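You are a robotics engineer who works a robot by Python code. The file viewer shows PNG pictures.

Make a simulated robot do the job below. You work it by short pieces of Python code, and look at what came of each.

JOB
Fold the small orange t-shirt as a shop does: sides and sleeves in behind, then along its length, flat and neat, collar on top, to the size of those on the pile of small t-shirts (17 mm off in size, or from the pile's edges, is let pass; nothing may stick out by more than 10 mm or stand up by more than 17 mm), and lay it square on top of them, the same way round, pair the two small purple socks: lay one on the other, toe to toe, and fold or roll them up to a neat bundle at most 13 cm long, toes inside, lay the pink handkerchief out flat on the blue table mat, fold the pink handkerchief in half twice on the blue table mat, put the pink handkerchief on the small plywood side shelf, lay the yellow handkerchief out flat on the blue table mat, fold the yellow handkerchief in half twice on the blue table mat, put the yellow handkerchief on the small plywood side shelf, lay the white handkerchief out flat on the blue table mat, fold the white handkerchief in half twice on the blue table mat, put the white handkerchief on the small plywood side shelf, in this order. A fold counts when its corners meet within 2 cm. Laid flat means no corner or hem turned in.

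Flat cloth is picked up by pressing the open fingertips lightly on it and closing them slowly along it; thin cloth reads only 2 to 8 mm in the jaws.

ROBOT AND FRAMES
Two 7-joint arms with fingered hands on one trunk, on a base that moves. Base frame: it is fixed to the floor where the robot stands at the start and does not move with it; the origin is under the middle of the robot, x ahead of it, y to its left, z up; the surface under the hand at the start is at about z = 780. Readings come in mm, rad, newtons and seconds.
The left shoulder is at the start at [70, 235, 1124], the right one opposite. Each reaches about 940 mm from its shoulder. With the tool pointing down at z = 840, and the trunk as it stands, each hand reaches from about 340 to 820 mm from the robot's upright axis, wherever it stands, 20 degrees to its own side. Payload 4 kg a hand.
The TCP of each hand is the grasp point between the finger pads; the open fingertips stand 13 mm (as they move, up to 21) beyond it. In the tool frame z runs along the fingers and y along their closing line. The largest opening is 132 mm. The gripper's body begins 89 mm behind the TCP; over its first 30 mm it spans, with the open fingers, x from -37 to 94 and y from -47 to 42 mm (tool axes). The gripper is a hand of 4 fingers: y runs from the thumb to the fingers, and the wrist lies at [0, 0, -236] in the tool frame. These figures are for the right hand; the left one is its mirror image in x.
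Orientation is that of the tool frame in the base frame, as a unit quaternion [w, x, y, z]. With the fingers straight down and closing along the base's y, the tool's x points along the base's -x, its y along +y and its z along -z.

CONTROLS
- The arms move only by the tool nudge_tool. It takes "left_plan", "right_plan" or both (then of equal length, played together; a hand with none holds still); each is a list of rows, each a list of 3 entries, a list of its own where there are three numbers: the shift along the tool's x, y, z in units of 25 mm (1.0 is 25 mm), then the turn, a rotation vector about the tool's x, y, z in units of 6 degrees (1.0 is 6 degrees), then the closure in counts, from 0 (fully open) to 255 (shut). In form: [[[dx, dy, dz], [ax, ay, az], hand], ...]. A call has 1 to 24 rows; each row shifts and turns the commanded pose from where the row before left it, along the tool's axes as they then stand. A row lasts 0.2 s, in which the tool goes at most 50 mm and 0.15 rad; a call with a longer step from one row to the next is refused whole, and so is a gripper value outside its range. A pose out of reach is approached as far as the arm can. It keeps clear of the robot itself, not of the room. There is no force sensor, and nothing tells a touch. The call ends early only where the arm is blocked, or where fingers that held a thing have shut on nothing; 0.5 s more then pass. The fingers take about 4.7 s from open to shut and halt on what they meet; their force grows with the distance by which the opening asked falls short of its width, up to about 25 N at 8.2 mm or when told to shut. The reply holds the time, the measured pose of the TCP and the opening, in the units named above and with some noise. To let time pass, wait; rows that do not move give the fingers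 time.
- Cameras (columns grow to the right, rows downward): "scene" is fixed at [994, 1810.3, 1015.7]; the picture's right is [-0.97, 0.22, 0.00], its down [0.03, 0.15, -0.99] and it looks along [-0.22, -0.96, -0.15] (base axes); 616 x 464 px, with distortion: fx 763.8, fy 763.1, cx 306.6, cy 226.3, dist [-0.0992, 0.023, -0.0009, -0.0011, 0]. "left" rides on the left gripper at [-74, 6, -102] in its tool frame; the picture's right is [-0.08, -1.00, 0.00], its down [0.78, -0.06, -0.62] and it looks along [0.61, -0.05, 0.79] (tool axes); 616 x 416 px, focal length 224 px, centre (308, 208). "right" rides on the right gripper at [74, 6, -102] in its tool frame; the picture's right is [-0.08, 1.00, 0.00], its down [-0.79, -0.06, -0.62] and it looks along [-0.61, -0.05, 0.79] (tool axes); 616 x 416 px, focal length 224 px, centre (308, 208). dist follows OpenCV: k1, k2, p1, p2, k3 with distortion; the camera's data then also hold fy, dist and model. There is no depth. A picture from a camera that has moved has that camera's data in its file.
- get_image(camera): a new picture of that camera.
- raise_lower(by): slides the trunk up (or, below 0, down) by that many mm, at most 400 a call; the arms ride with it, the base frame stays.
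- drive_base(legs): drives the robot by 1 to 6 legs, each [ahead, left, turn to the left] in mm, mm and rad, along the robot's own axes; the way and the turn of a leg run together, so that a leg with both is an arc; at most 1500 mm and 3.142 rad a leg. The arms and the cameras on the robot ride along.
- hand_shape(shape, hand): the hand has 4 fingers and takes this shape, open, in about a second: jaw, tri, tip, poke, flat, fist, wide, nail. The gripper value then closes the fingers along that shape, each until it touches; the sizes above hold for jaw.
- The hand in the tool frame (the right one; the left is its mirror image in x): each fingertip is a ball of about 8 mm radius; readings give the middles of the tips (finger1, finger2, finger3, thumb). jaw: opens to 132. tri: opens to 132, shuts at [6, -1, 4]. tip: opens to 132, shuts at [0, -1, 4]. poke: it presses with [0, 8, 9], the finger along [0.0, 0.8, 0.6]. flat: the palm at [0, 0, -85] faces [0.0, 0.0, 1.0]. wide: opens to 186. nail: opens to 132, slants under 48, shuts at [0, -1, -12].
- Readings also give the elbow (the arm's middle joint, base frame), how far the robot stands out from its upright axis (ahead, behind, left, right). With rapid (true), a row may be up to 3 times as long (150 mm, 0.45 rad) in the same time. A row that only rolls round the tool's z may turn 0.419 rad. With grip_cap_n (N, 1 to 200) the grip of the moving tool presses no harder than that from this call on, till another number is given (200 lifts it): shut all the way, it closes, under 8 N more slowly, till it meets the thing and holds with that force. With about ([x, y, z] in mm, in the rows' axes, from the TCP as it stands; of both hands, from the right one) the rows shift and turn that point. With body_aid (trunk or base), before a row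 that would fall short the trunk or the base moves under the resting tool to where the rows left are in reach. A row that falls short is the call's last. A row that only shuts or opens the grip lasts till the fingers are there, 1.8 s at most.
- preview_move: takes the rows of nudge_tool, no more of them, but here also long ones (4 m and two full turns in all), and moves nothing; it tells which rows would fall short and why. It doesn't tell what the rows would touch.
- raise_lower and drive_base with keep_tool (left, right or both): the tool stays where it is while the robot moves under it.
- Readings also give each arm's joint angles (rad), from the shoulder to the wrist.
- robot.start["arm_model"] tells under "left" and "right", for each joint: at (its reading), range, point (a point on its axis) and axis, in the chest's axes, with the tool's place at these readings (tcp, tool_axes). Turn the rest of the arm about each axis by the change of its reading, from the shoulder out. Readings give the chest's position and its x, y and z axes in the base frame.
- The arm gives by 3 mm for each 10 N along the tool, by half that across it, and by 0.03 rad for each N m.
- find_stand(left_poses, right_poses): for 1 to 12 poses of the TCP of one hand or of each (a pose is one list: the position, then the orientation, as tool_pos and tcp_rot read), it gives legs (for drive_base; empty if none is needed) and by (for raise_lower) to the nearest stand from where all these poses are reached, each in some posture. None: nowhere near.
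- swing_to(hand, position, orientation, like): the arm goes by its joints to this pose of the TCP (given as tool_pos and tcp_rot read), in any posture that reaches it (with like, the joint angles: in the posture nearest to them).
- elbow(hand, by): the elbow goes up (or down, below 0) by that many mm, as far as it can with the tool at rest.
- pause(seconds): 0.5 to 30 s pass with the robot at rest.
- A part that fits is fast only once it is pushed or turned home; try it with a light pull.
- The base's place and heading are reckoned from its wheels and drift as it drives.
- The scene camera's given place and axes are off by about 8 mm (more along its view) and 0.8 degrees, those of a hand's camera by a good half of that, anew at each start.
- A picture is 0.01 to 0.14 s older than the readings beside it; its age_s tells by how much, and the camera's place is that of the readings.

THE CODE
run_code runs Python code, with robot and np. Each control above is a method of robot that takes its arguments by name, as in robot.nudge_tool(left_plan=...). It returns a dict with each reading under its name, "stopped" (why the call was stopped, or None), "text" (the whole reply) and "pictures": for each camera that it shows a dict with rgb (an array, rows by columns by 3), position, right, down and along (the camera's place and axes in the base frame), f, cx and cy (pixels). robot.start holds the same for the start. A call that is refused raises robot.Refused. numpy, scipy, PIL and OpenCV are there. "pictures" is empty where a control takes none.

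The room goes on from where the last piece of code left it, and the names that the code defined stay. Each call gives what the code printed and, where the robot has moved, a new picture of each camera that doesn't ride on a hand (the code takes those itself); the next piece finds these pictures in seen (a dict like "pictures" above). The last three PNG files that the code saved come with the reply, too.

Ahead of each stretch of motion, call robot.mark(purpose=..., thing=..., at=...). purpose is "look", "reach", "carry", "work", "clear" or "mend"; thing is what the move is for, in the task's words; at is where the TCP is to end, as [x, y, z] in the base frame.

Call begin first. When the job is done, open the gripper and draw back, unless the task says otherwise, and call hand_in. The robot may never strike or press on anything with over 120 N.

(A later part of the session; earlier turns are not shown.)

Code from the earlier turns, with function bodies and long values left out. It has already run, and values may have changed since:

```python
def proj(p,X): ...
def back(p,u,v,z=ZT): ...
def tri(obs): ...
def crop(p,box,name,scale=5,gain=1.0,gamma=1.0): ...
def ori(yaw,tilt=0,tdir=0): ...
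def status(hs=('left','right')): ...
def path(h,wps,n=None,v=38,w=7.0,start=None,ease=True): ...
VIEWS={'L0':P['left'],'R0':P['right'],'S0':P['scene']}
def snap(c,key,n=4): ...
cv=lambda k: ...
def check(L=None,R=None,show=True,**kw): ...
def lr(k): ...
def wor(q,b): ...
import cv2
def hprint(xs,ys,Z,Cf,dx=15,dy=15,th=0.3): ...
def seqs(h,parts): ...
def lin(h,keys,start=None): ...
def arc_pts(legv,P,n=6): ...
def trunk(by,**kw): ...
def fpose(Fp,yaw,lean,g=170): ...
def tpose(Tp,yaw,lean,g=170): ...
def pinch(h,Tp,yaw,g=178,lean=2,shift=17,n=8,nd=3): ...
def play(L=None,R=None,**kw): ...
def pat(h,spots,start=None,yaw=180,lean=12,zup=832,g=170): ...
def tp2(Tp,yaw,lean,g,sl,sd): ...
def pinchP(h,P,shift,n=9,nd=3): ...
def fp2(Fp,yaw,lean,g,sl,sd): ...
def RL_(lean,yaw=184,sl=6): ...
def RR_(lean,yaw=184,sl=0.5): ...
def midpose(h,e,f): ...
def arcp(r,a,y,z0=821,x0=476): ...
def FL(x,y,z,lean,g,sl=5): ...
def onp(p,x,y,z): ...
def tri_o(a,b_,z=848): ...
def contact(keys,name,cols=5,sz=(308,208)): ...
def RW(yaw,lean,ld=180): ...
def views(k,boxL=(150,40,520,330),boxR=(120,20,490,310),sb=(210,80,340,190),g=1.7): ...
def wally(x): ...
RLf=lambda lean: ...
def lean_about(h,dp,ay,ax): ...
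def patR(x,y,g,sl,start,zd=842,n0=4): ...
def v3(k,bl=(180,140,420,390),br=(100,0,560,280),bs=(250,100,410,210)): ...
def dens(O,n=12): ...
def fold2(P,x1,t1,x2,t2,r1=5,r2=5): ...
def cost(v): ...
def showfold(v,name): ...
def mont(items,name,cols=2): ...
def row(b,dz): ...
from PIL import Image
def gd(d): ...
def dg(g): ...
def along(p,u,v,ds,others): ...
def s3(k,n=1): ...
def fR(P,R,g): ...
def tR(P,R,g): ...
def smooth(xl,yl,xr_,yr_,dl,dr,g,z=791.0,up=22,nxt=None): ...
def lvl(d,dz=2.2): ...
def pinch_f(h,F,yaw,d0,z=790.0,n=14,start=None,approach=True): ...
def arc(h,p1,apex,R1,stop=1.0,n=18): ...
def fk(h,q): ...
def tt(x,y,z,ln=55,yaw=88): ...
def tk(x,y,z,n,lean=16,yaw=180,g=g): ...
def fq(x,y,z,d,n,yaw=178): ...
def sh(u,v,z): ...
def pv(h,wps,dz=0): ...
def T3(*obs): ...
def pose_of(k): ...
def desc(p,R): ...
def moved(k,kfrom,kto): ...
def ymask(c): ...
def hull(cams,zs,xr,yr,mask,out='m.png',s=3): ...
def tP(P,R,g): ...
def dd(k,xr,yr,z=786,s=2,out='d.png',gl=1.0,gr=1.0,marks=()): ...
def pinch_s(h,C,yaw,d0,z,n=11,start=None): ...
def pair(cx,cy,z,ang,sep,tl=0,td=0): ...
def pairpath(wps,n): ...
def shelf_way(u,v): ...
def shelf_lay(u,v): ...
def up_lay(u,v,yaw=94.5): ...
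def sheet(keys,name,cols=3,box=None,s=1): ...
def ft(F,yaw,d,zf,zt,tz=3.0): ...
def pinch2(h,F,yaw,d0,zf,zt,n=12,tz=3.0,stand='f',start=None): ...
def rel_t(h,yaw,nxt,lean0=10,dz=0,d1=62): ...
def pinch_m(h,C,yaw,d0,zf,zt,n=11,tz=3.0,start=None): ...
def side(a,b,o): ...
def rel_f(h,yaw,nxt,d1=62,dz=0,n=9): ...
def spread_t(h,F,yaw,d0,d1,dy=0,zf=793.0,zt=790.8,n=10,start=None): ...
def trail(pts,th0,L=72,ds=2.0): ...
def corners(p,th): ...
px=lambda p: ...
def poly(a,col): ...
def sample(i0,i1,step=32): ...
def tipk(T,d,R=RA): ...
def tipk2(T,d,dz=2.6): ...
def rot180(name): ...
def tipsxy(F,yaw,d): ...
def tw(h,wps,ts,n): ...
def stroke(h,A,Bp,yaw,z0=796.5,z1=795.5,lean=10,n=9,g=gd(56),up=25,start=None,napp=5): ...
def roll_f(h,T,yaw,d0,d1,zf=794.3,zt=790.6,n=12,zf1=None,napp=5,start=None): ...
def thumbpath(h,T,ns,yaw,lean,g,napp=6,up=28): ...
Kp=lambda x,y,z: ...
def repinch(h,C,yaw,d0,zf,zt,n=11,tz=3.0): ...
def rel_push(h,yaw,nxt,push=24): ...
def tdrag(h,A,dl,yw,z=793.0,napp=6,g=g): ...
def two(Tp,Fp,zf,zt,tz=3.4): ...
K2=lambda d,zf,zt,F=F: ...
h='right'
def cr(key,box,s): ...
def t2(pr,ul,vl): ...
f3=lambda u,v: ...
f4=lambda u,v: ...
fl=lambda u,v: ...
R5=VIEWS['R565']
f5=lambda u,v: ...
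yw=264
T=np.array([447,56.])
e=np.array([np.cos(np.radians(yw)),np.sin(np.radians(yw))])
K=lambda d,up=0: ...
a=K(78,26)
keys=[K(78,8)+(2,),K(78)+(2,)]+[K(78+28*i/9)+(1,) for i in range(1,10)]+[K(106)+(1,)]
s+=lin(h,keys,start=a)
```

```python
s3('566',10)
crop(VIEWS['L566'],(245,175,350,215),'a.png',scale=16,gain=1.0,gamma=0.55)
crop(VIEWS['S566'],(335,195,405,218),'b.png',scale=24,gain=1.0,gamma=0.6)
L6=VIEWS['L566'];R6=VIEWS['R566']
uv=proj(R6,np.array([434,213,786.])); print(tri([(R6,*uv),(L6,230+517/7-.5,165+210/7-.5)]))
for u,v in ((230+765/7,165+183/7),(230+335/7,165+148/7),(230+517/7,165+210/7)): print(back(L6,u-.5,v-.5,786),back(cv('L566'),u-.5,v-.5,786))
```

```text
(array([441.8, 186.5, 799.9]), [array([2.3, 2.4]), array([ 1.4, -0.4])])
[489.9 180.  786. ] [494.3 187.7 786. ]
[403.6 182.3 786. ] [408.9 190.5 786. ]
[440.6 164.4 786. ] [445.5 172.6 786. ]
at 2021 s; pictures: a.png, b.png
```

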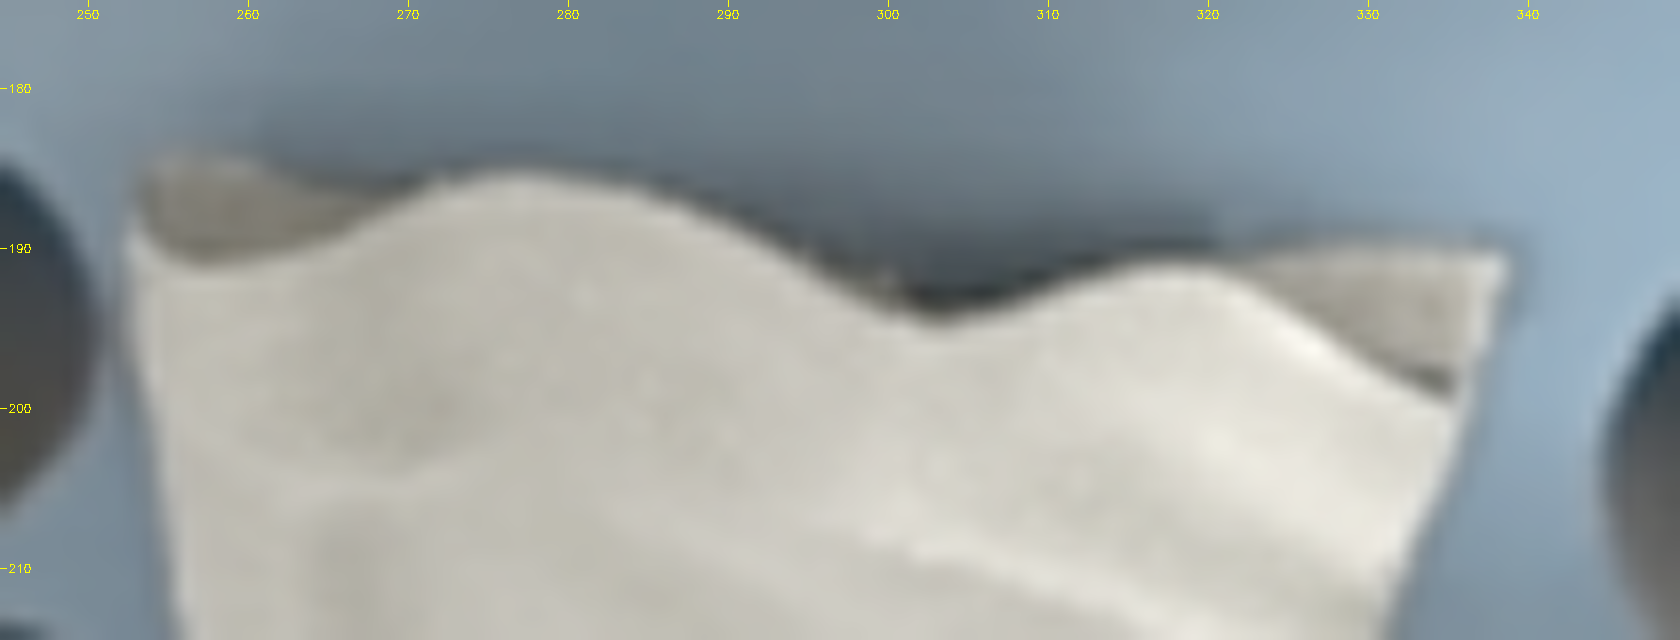

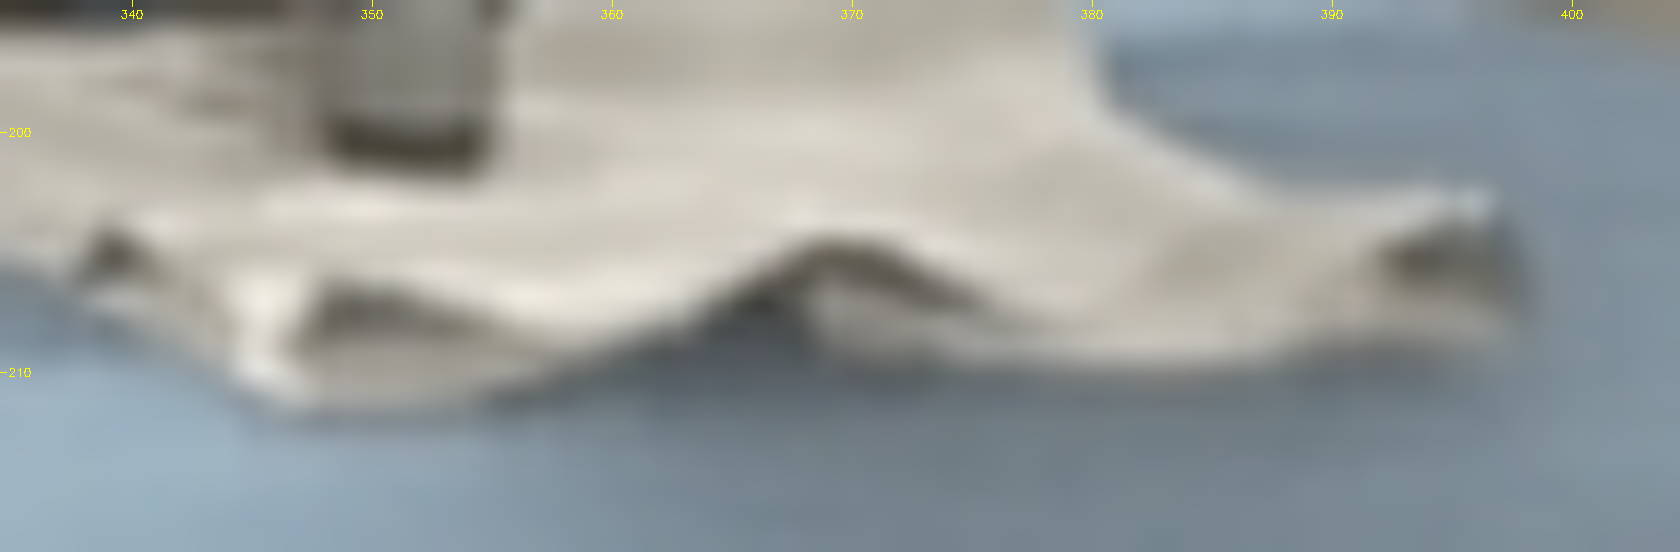

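```python
robot.mark(purpose='reach',thing='white handkerchief',at=[452,172,795])
sR=lin('right',[K(106,12)+(2,)]); sR+=path('right',[(np.array([446,-15,845.]),ori(264),gd(100)),(np.array([455,-75,875.]),ori(264),gd(100))],n=8,start=sR[-1])
YL=267.0; FL=np.array([450.5,138.]); 
KL=lambda d,up=0,zt=790.9,zf=790.4: ft(FL,YL,d,zf+up,zt+up,3.4)
a=KL(70,24)
sL=path('left',[(np.array([448,250,870.]),ori(230,8,270),gd(70)),a],n=15)+lin('left',[KL(70,8)+(2,),KL(70)+(2,),KL(70)+(1,)],start=a)
if check(L=sL,R=sR):
    play(L=sL,R=sR)
    s3('567',4)
    lr('567')
    crop(VIEWS['S567'],(335,185,405,220),'b.png',scale=22,gain=1.0,gamma=0.6)
```

```text
every row is in reach
left pos [452.1 173.  797.2] err [-0.2  0.7  2.3] rot err deg [-0.  -0.  -0.1] w 51.4 g 154.54545454545456 
   q [1.656, 0.532, -1.998, 1.946, -1.168, -0.077, 1.297] elbow [364.0, 427.1, 1224.0] 
   tips [[-22.7, 33.9, 4.8], [0.1, 33.3, 5.2], [23.5, 33.6, 4.7], [-0.2, -34.9, 3.5]]
right pos [455.4 -74.  876.2] err [0.4 1.  1.2] rot err deg [ 0.1 -0.3  0. ] w 81.9 g 96.5909090909091 
   q [2.056, 0.398, -2.239, 2.075, -0.96, 0.162, -1.422] elbow [376.0, -307.8, 1347.0] 
   tips [[23.6, 49.7, 5.1], [-0.3, 49.2, 5.8], [-23.9, 48.3, 4.4], [1.3, -50.2, 4.1]]
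t 2026.5 base [-7.8, 25.6, 0.033] chest [9.1, 27.5, 1211.2] stopped None
at 2027 s; pictures: scene, lr.png, b.png
```

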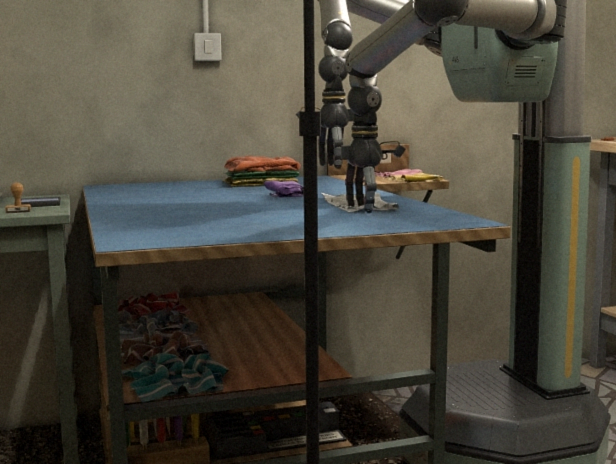

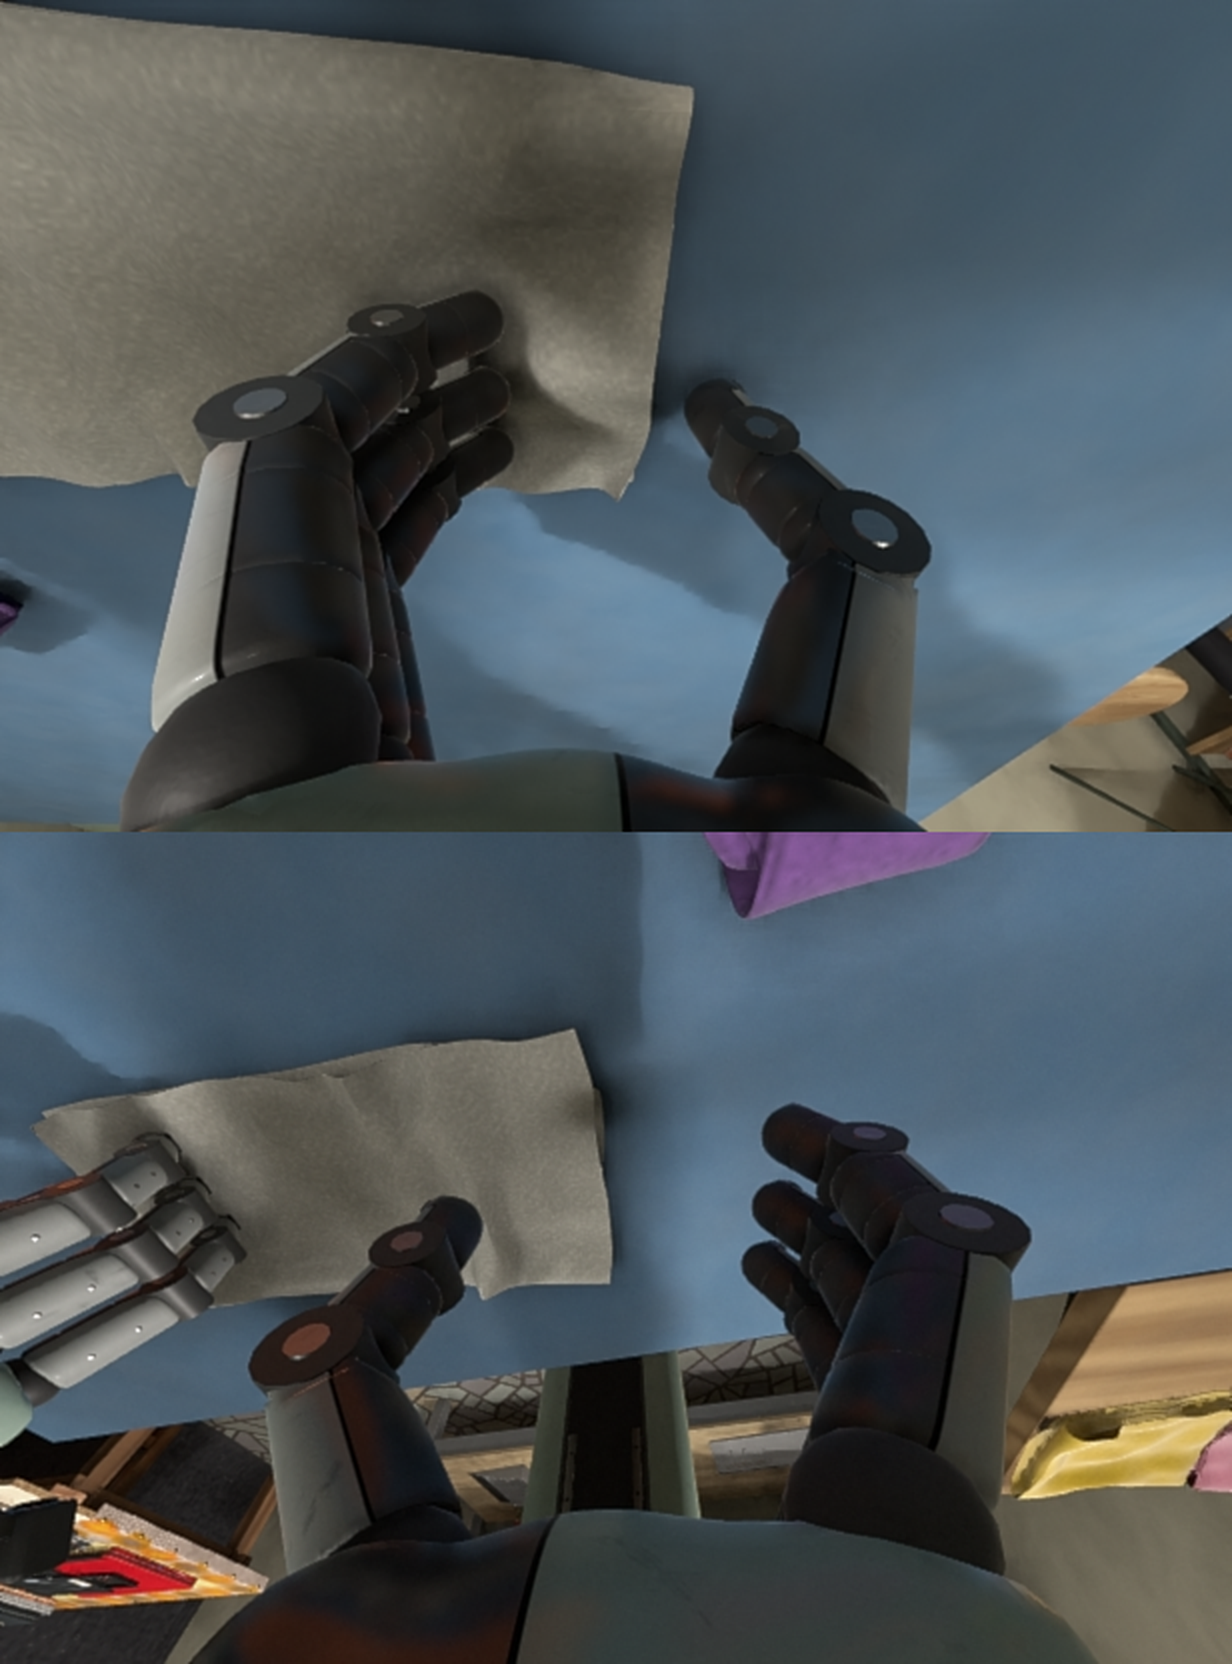

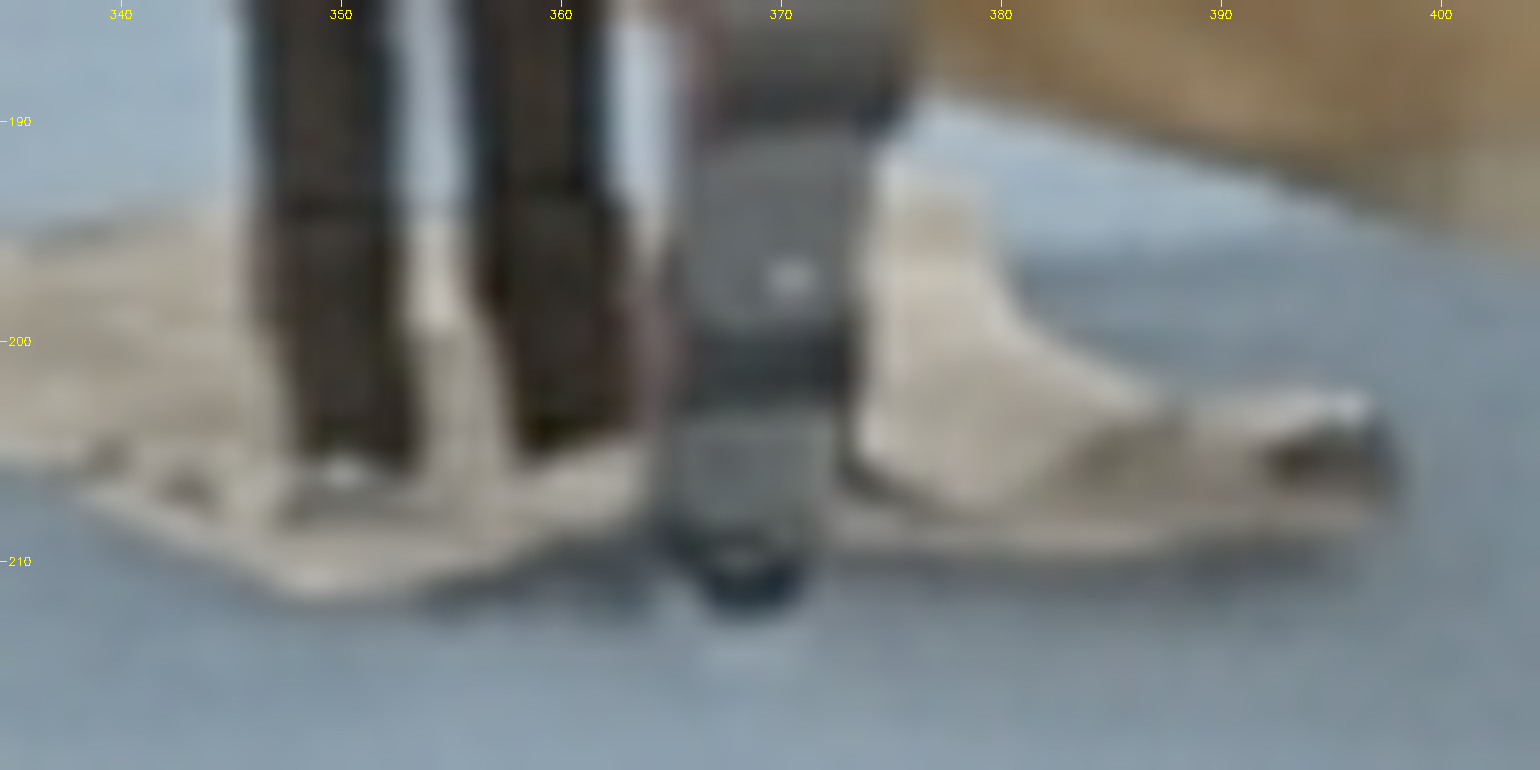

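```python
keys=[KL(62,0,791.8)+(2,),KL(55,0,792.0)+(3,),KL(53,0,795.5)+(2,),KL(50,0,801)+(2,),KL(46,0,806)+(2,)]
play(L=lin('left',keys))
s3('568',4)
cr('L568',(150,20,450,280),5).save('a.png')
crop(VIEWS['S568'],(335,185,405,220),'b.png',scale=22,gain=1.0,gamma=0.6)
```

```text
left pos [452.2 157.7 801.7] err [ 0.7 -0.2  0. ] rot err deg [-0.1  0.  -0.1] w 23.8 g 200.9090909090909 
   q [1.735, 0.166, -2.117, 1.824, -1.325, 0.007, 1.529] elbow [399.0, 308.1, 1251.1] 
   tips [[-23.9, 19.4, 5.5], [0.7, 19.0, 4.2], [22.5, 19.0, 5.5], [-0.5, -17.1, 2.2]]
t 2029.4 base [-7.7, 25.6, 0.033] chest [10.5, 27.5, 1211.5] stopped None
at 2030 s; pictures: scene, a.png, b.png
```

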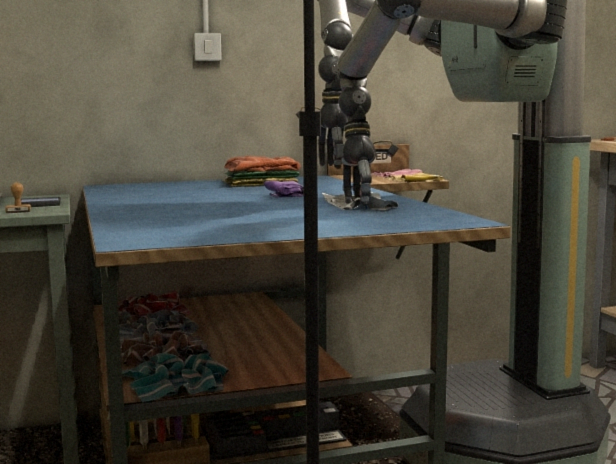

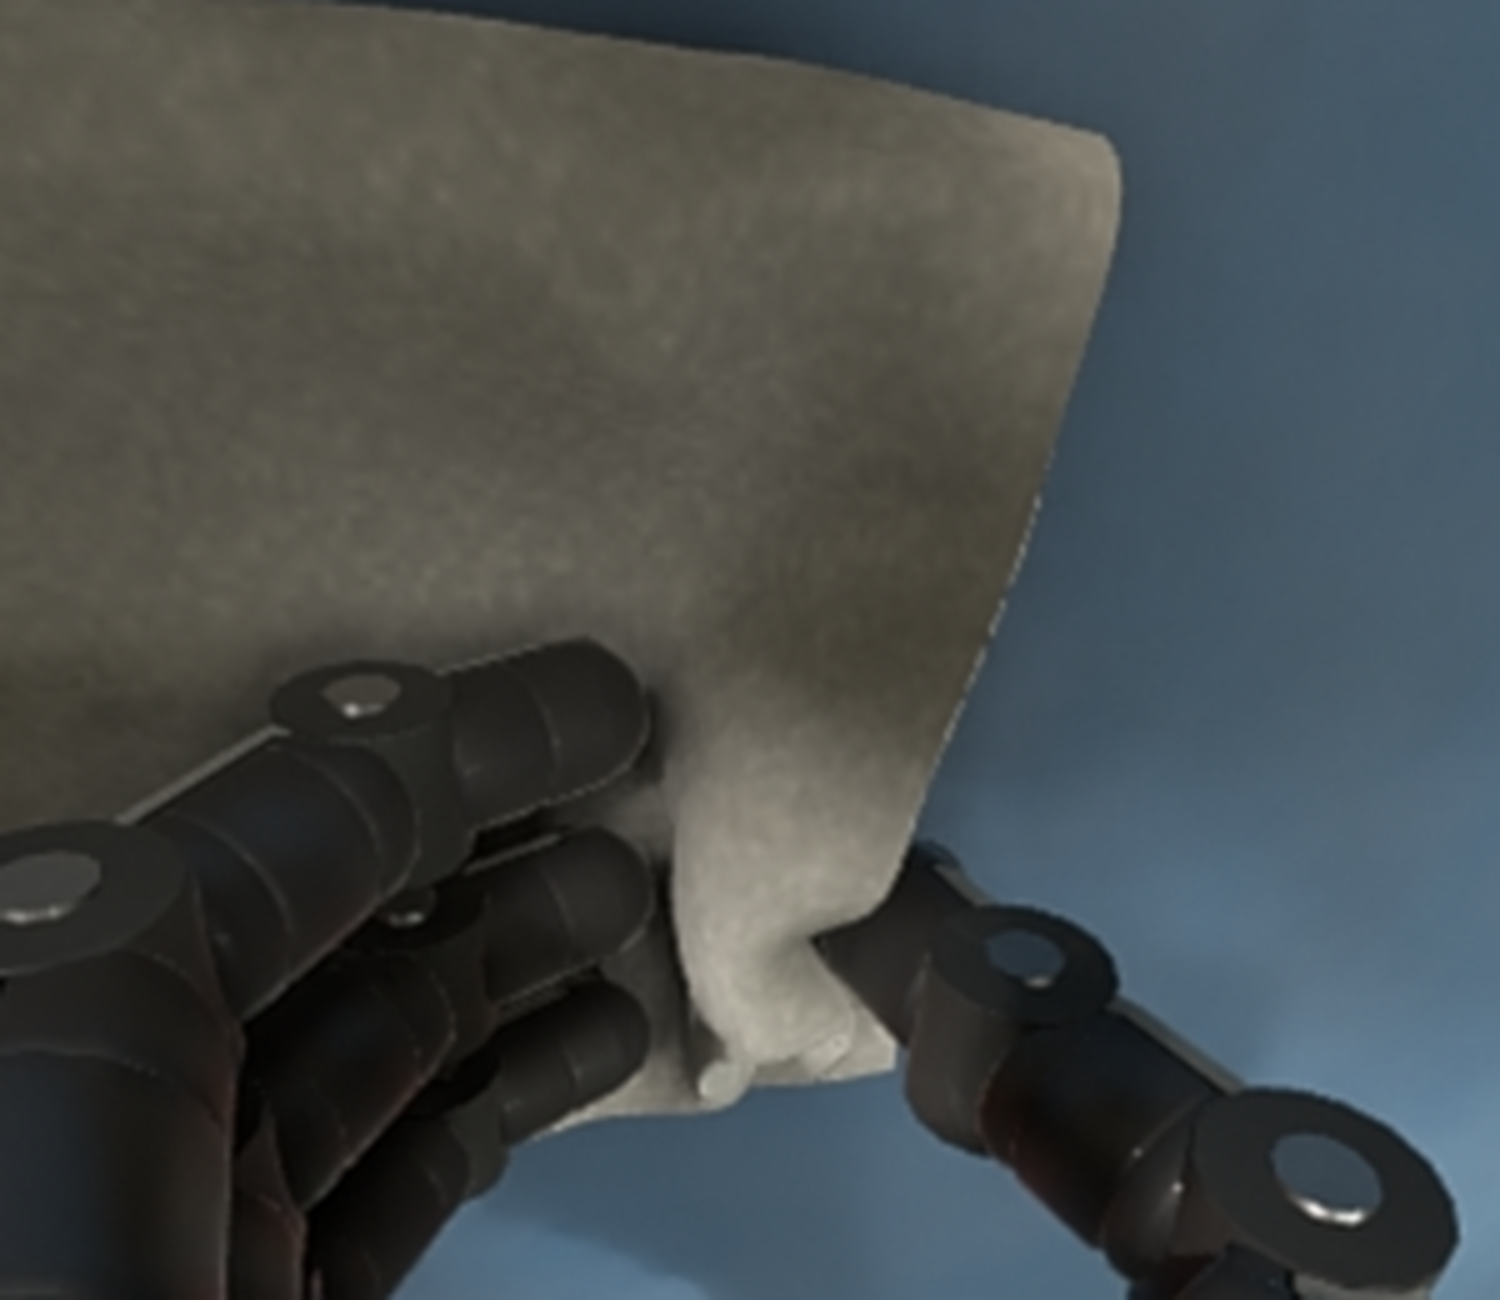

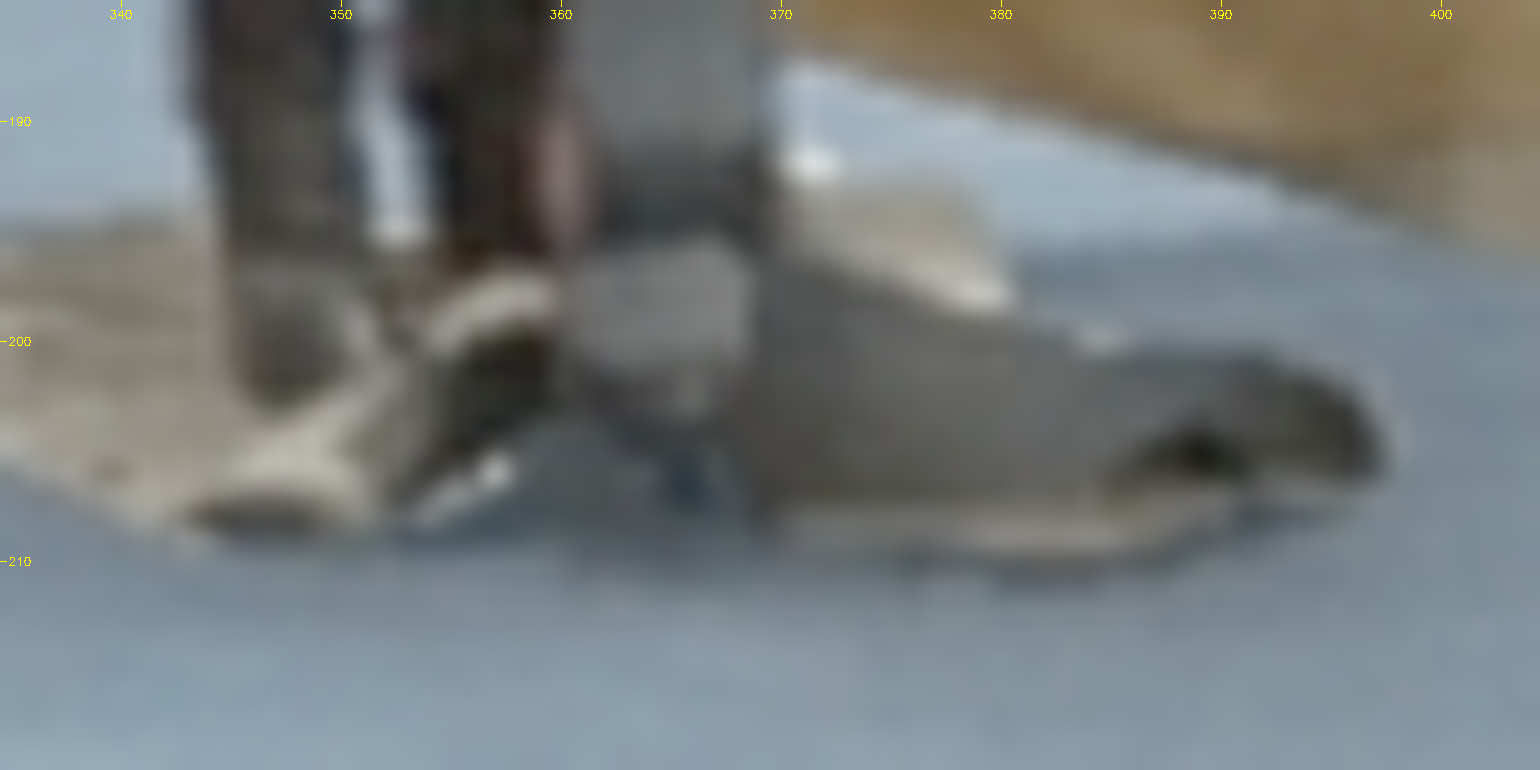

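```python
snap('scene','S568',16)
a=VIEWS['S568']['rgb'][190:216,342:392].astype(np.float32)
a=np.clip((a-20)/110,0,1)**0.8*255
Image.fromarray(cv2.resize(a.astype(np.uint8),None,fx=32,fy=32,interpolation=cv2.INTER_CUBIC)).save('a.png')
crop(VIEWS['R568'],(0,110,160,240),'b.png',scale=8,gain=1.2)
status()
```

```text
left pos [452.2 157.7 801.7] err [ 0.7 -0.2  0. ] rot err deg [-0.1  0.  -0.1] w 23.8 g 200.9090909090909 
   q [1.735, 0.166, -2.117, 1.824, -1.325, 0.007, 1.529] elbow [399.0, 308.1, 1251.1] 
   tips [[-23.9, 19.4, 5.5], [0.7, 19.0, 4.2], [22.5, 19.0, 5.5], [-0.5, -17.1, 2.2]]
right pos [455.3 -74.5 875.8] err [0.3 0.5 0.8] rot err deg [ 0.1 -0.3  0. ] w 81.9 g 96.5909090909091 
   q [2.054, 0.4, -2.241, 2.077, -0.958, 0.159, -1.422] elbow [376.0, -307.8, 1347.0] 
   tips [[23.6, 49.7, 5.1], [-0.3, 49.2, 5.8], [-23.9, 48.3, 4.4], [1.3, -50.2, 4.1]]
t 2029.4 base [-7.7, 25.6, 0.033] chest [10.5, 27.5, 1211.5] stopped None
at 2030 s; pictures: a.png, b.png
```

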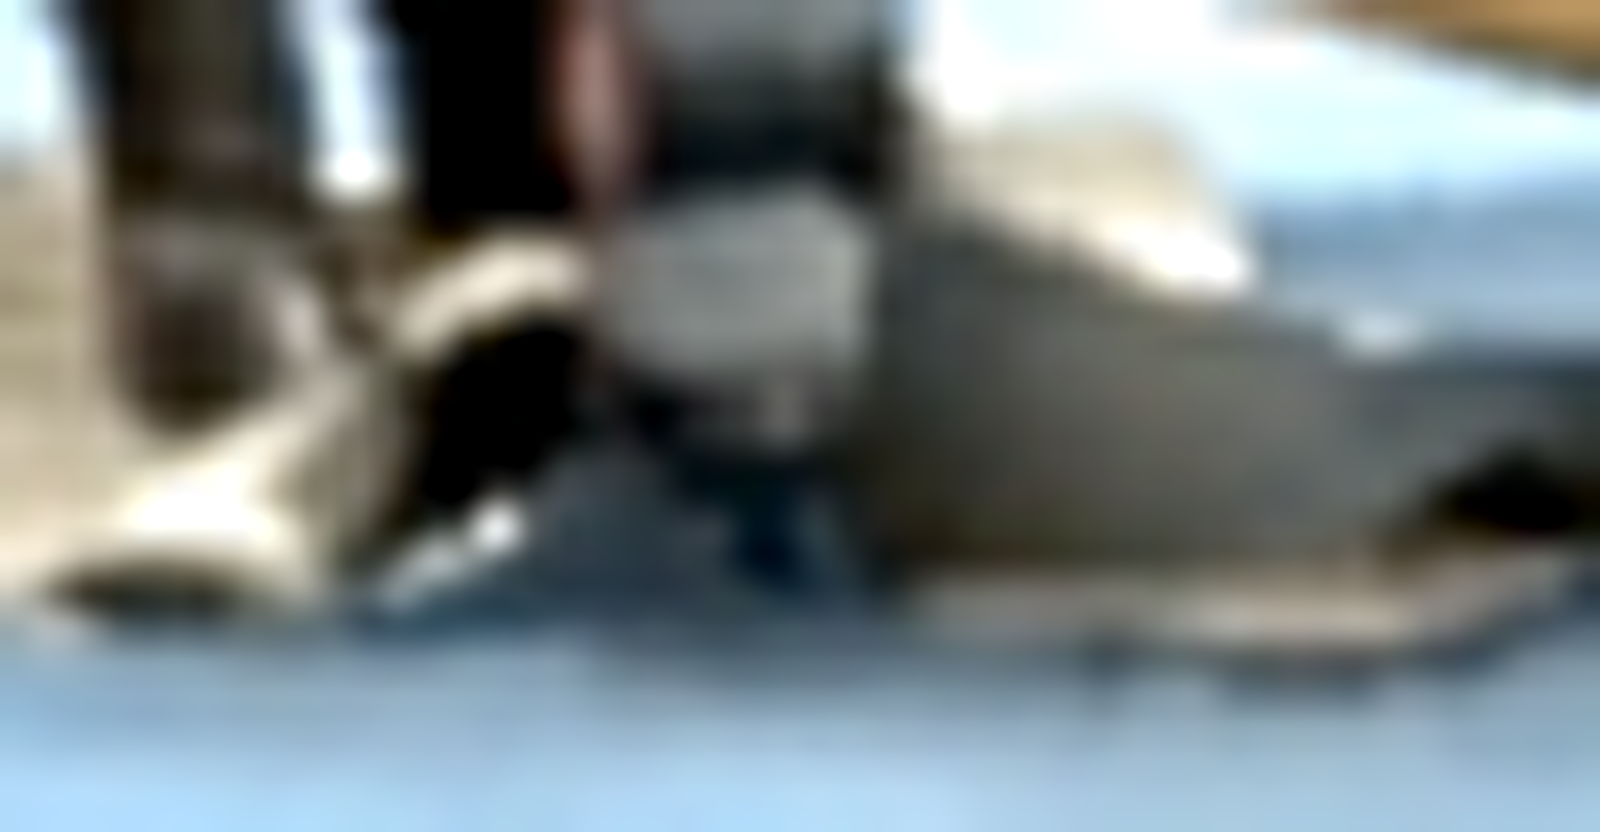

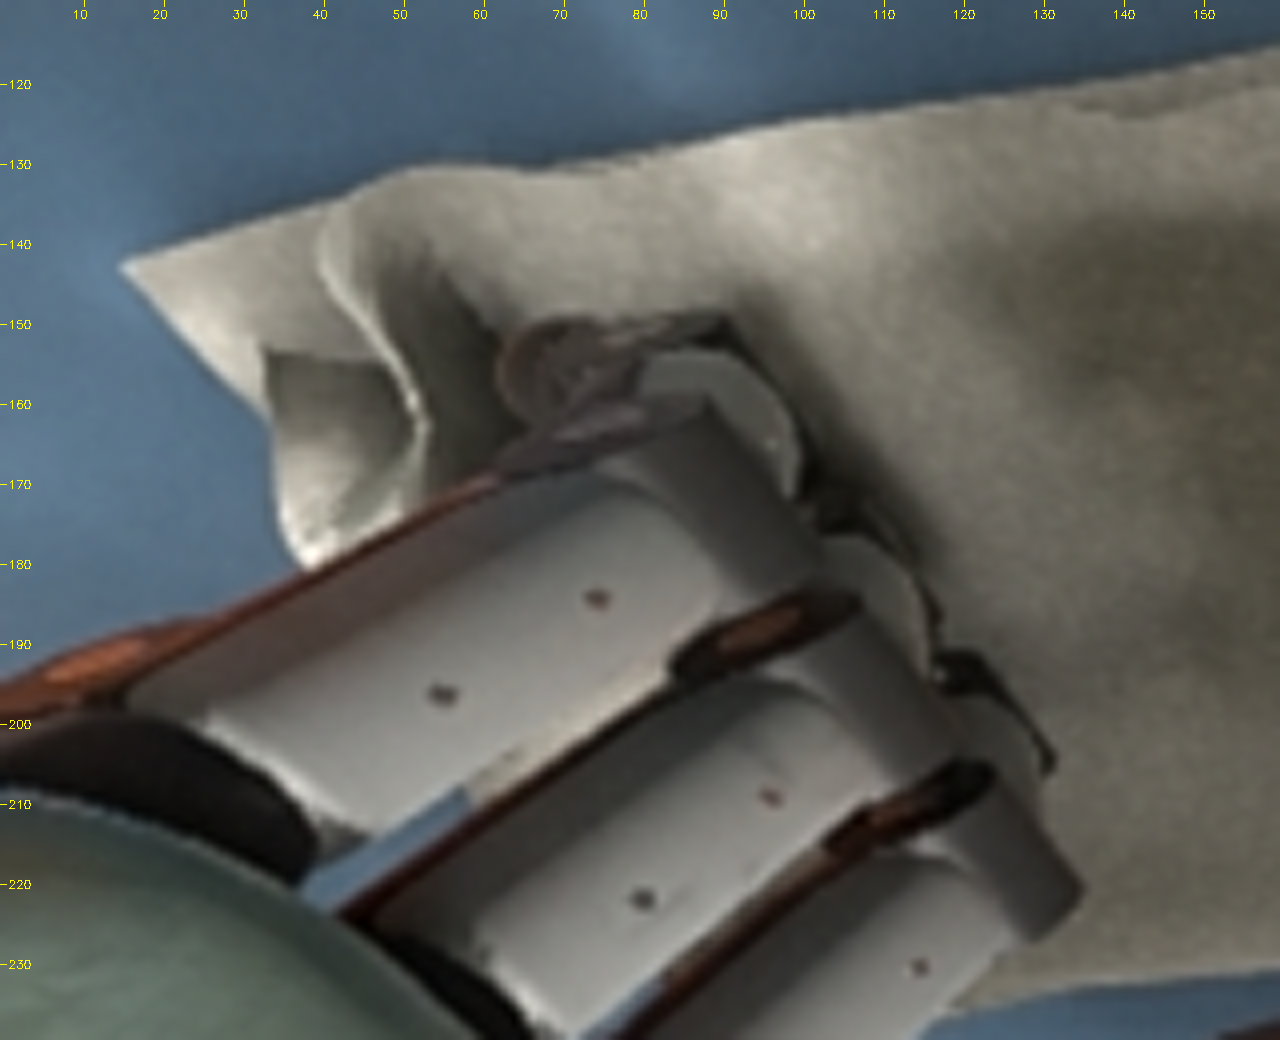

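```python
keys=[KL(48,0,809,790.0)+(2,),KL(60,0,810,790.0)+(3,),KL(72,0,808,790.2)+(3,),KL(74,0,800,790.4)+(2,)]
play(L=lin('left',keys))
s3('569',3); snap('scene','S569',12)
cr('L569',(150,20,450,280),4).save('b.png')
def sc(k,out='a.png',box=(340,186,402,216),s=26):
    a=VIEWS[k]['rgb'][box[1]:box[3],box[0]:box[2]].astype(np.float32); a=np.clip((a-15)/170,0,1)**0.7*255
    Image.fromarray(cv2.resize(a.astype(np.uint8),None,fx=s,fy=s,interpolation=cv2.INTER_CUBIC)).save(out)
sc('S569')
```

```text
left pos [452.5 174.8 801.6] err [0.1 1.3 2.3] rot err deg [-0.1 -0.1 -0.1] w 60.2 g 146.8181818181818 
   q [1.798, 0.36, -2.173, 1.939, -1.119, -0.009, 1.431] elbow [381.1, 373.8, 1267.0] 
   tips [[-22.8, 39.6, 5.3], [0.4, 40.0, 5.2], [22.3, 39.7, 5.4], [-0.3, -37.0, 3.4]]
t 2032.1 base [-7.7, 25.6, 0.033] chest [9.5, 28.1, 1210.8] stopped None
at 2032 s; pictures: scene, b.png, a.png
```

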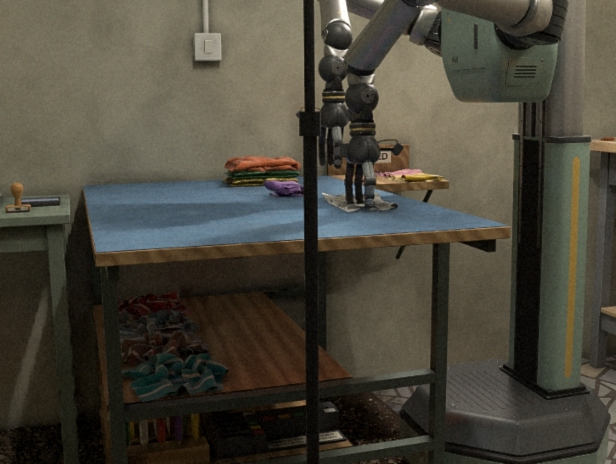

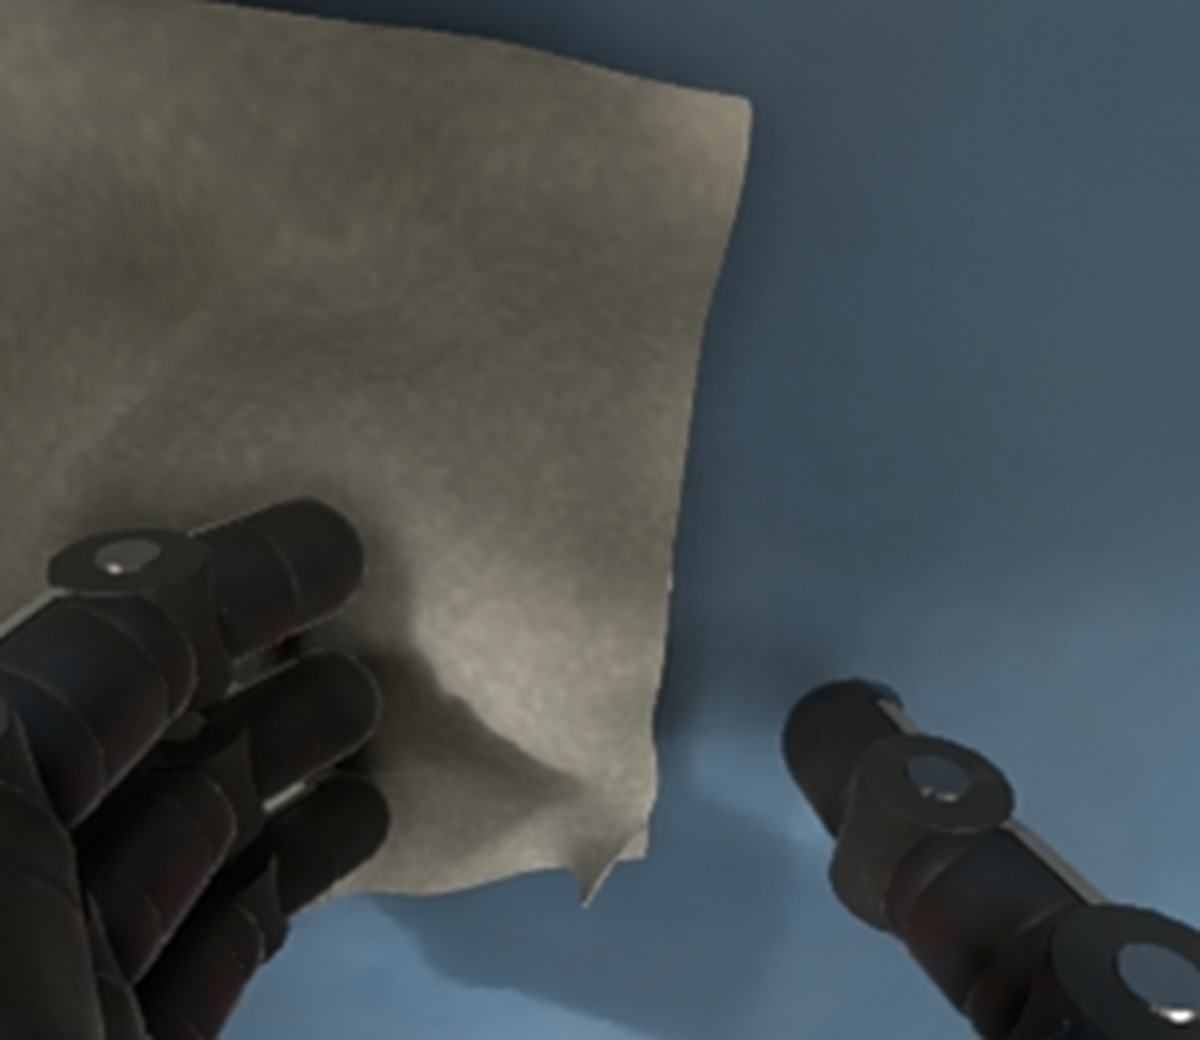

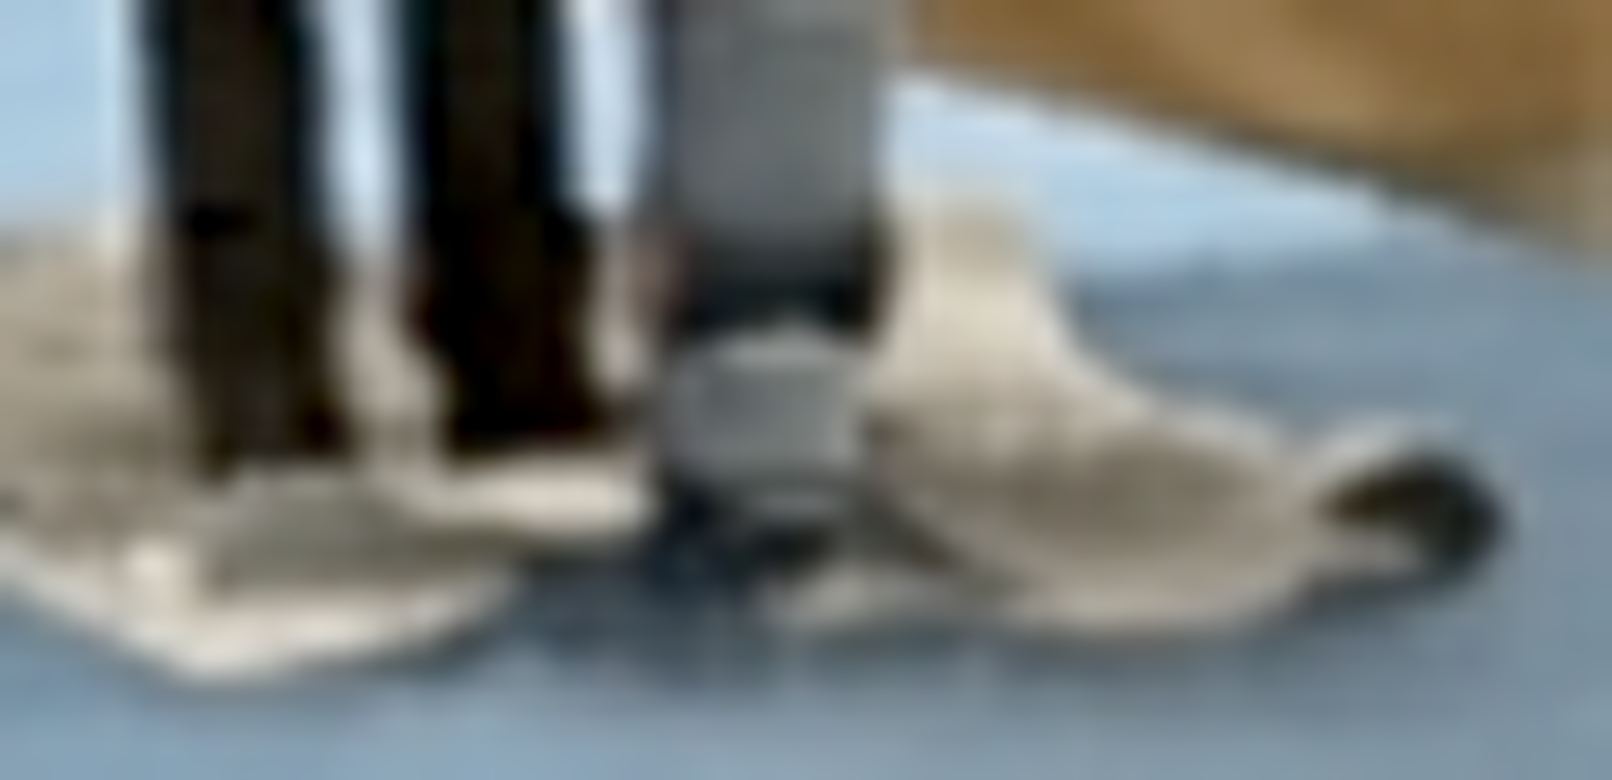

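```python
KL=lambda d,zt,yw=263.0,zf=790.2: ft(FL,yw,d,zf,zt,3.4)
keys=[KL(74,795,265)+(1,),KL(70,791.3)+(1,),KL(66,791.0)+(1,),KL(62.5,791.0)+(1,),KL(59,791.0)+(1,),KL(55.5,791.0)+(1,),KL(52,791.5)+(1,),KL(52,795)+(1,),KL(52,800)+(1,),KL(48.5,804)+(1,),KL(48.5,807)+(2,)]
play(L=lin('left',keys))
s3('570',3); snap('scene','S570',12)
cr('L570',(150,20,450,280),4).save('b.png'); sc('S570')
crop(VIEWS['R570'],(0,110,160,240),'c.png',scale=6,gain=1.2)
```

```text
left pos [453.  160.2 802. ] err [-0.1  1.4 -0. ] rot err deg [ 0.2 -0.3  0.2] w 23.4 g 196.07954545454544 
   q [1.791, 0.129, -2.189, 1.85, -1.257, 0.023, 1.508] elbow [398.0, 296.0, 1268.0] 
   tips [[-22.7, 19.0, 4.8], [0.6, 17.9, 5.1], [22.5, 18.3, 5.5], [-0.2, -19.9, 3.0]]
t 2035.8 base [-7.8, 25.6, 0.033] chest [10.2, 27.2, 1211.1] stopped None
at 2036 s; pictures: scene, b.png, a.png, c.png
```

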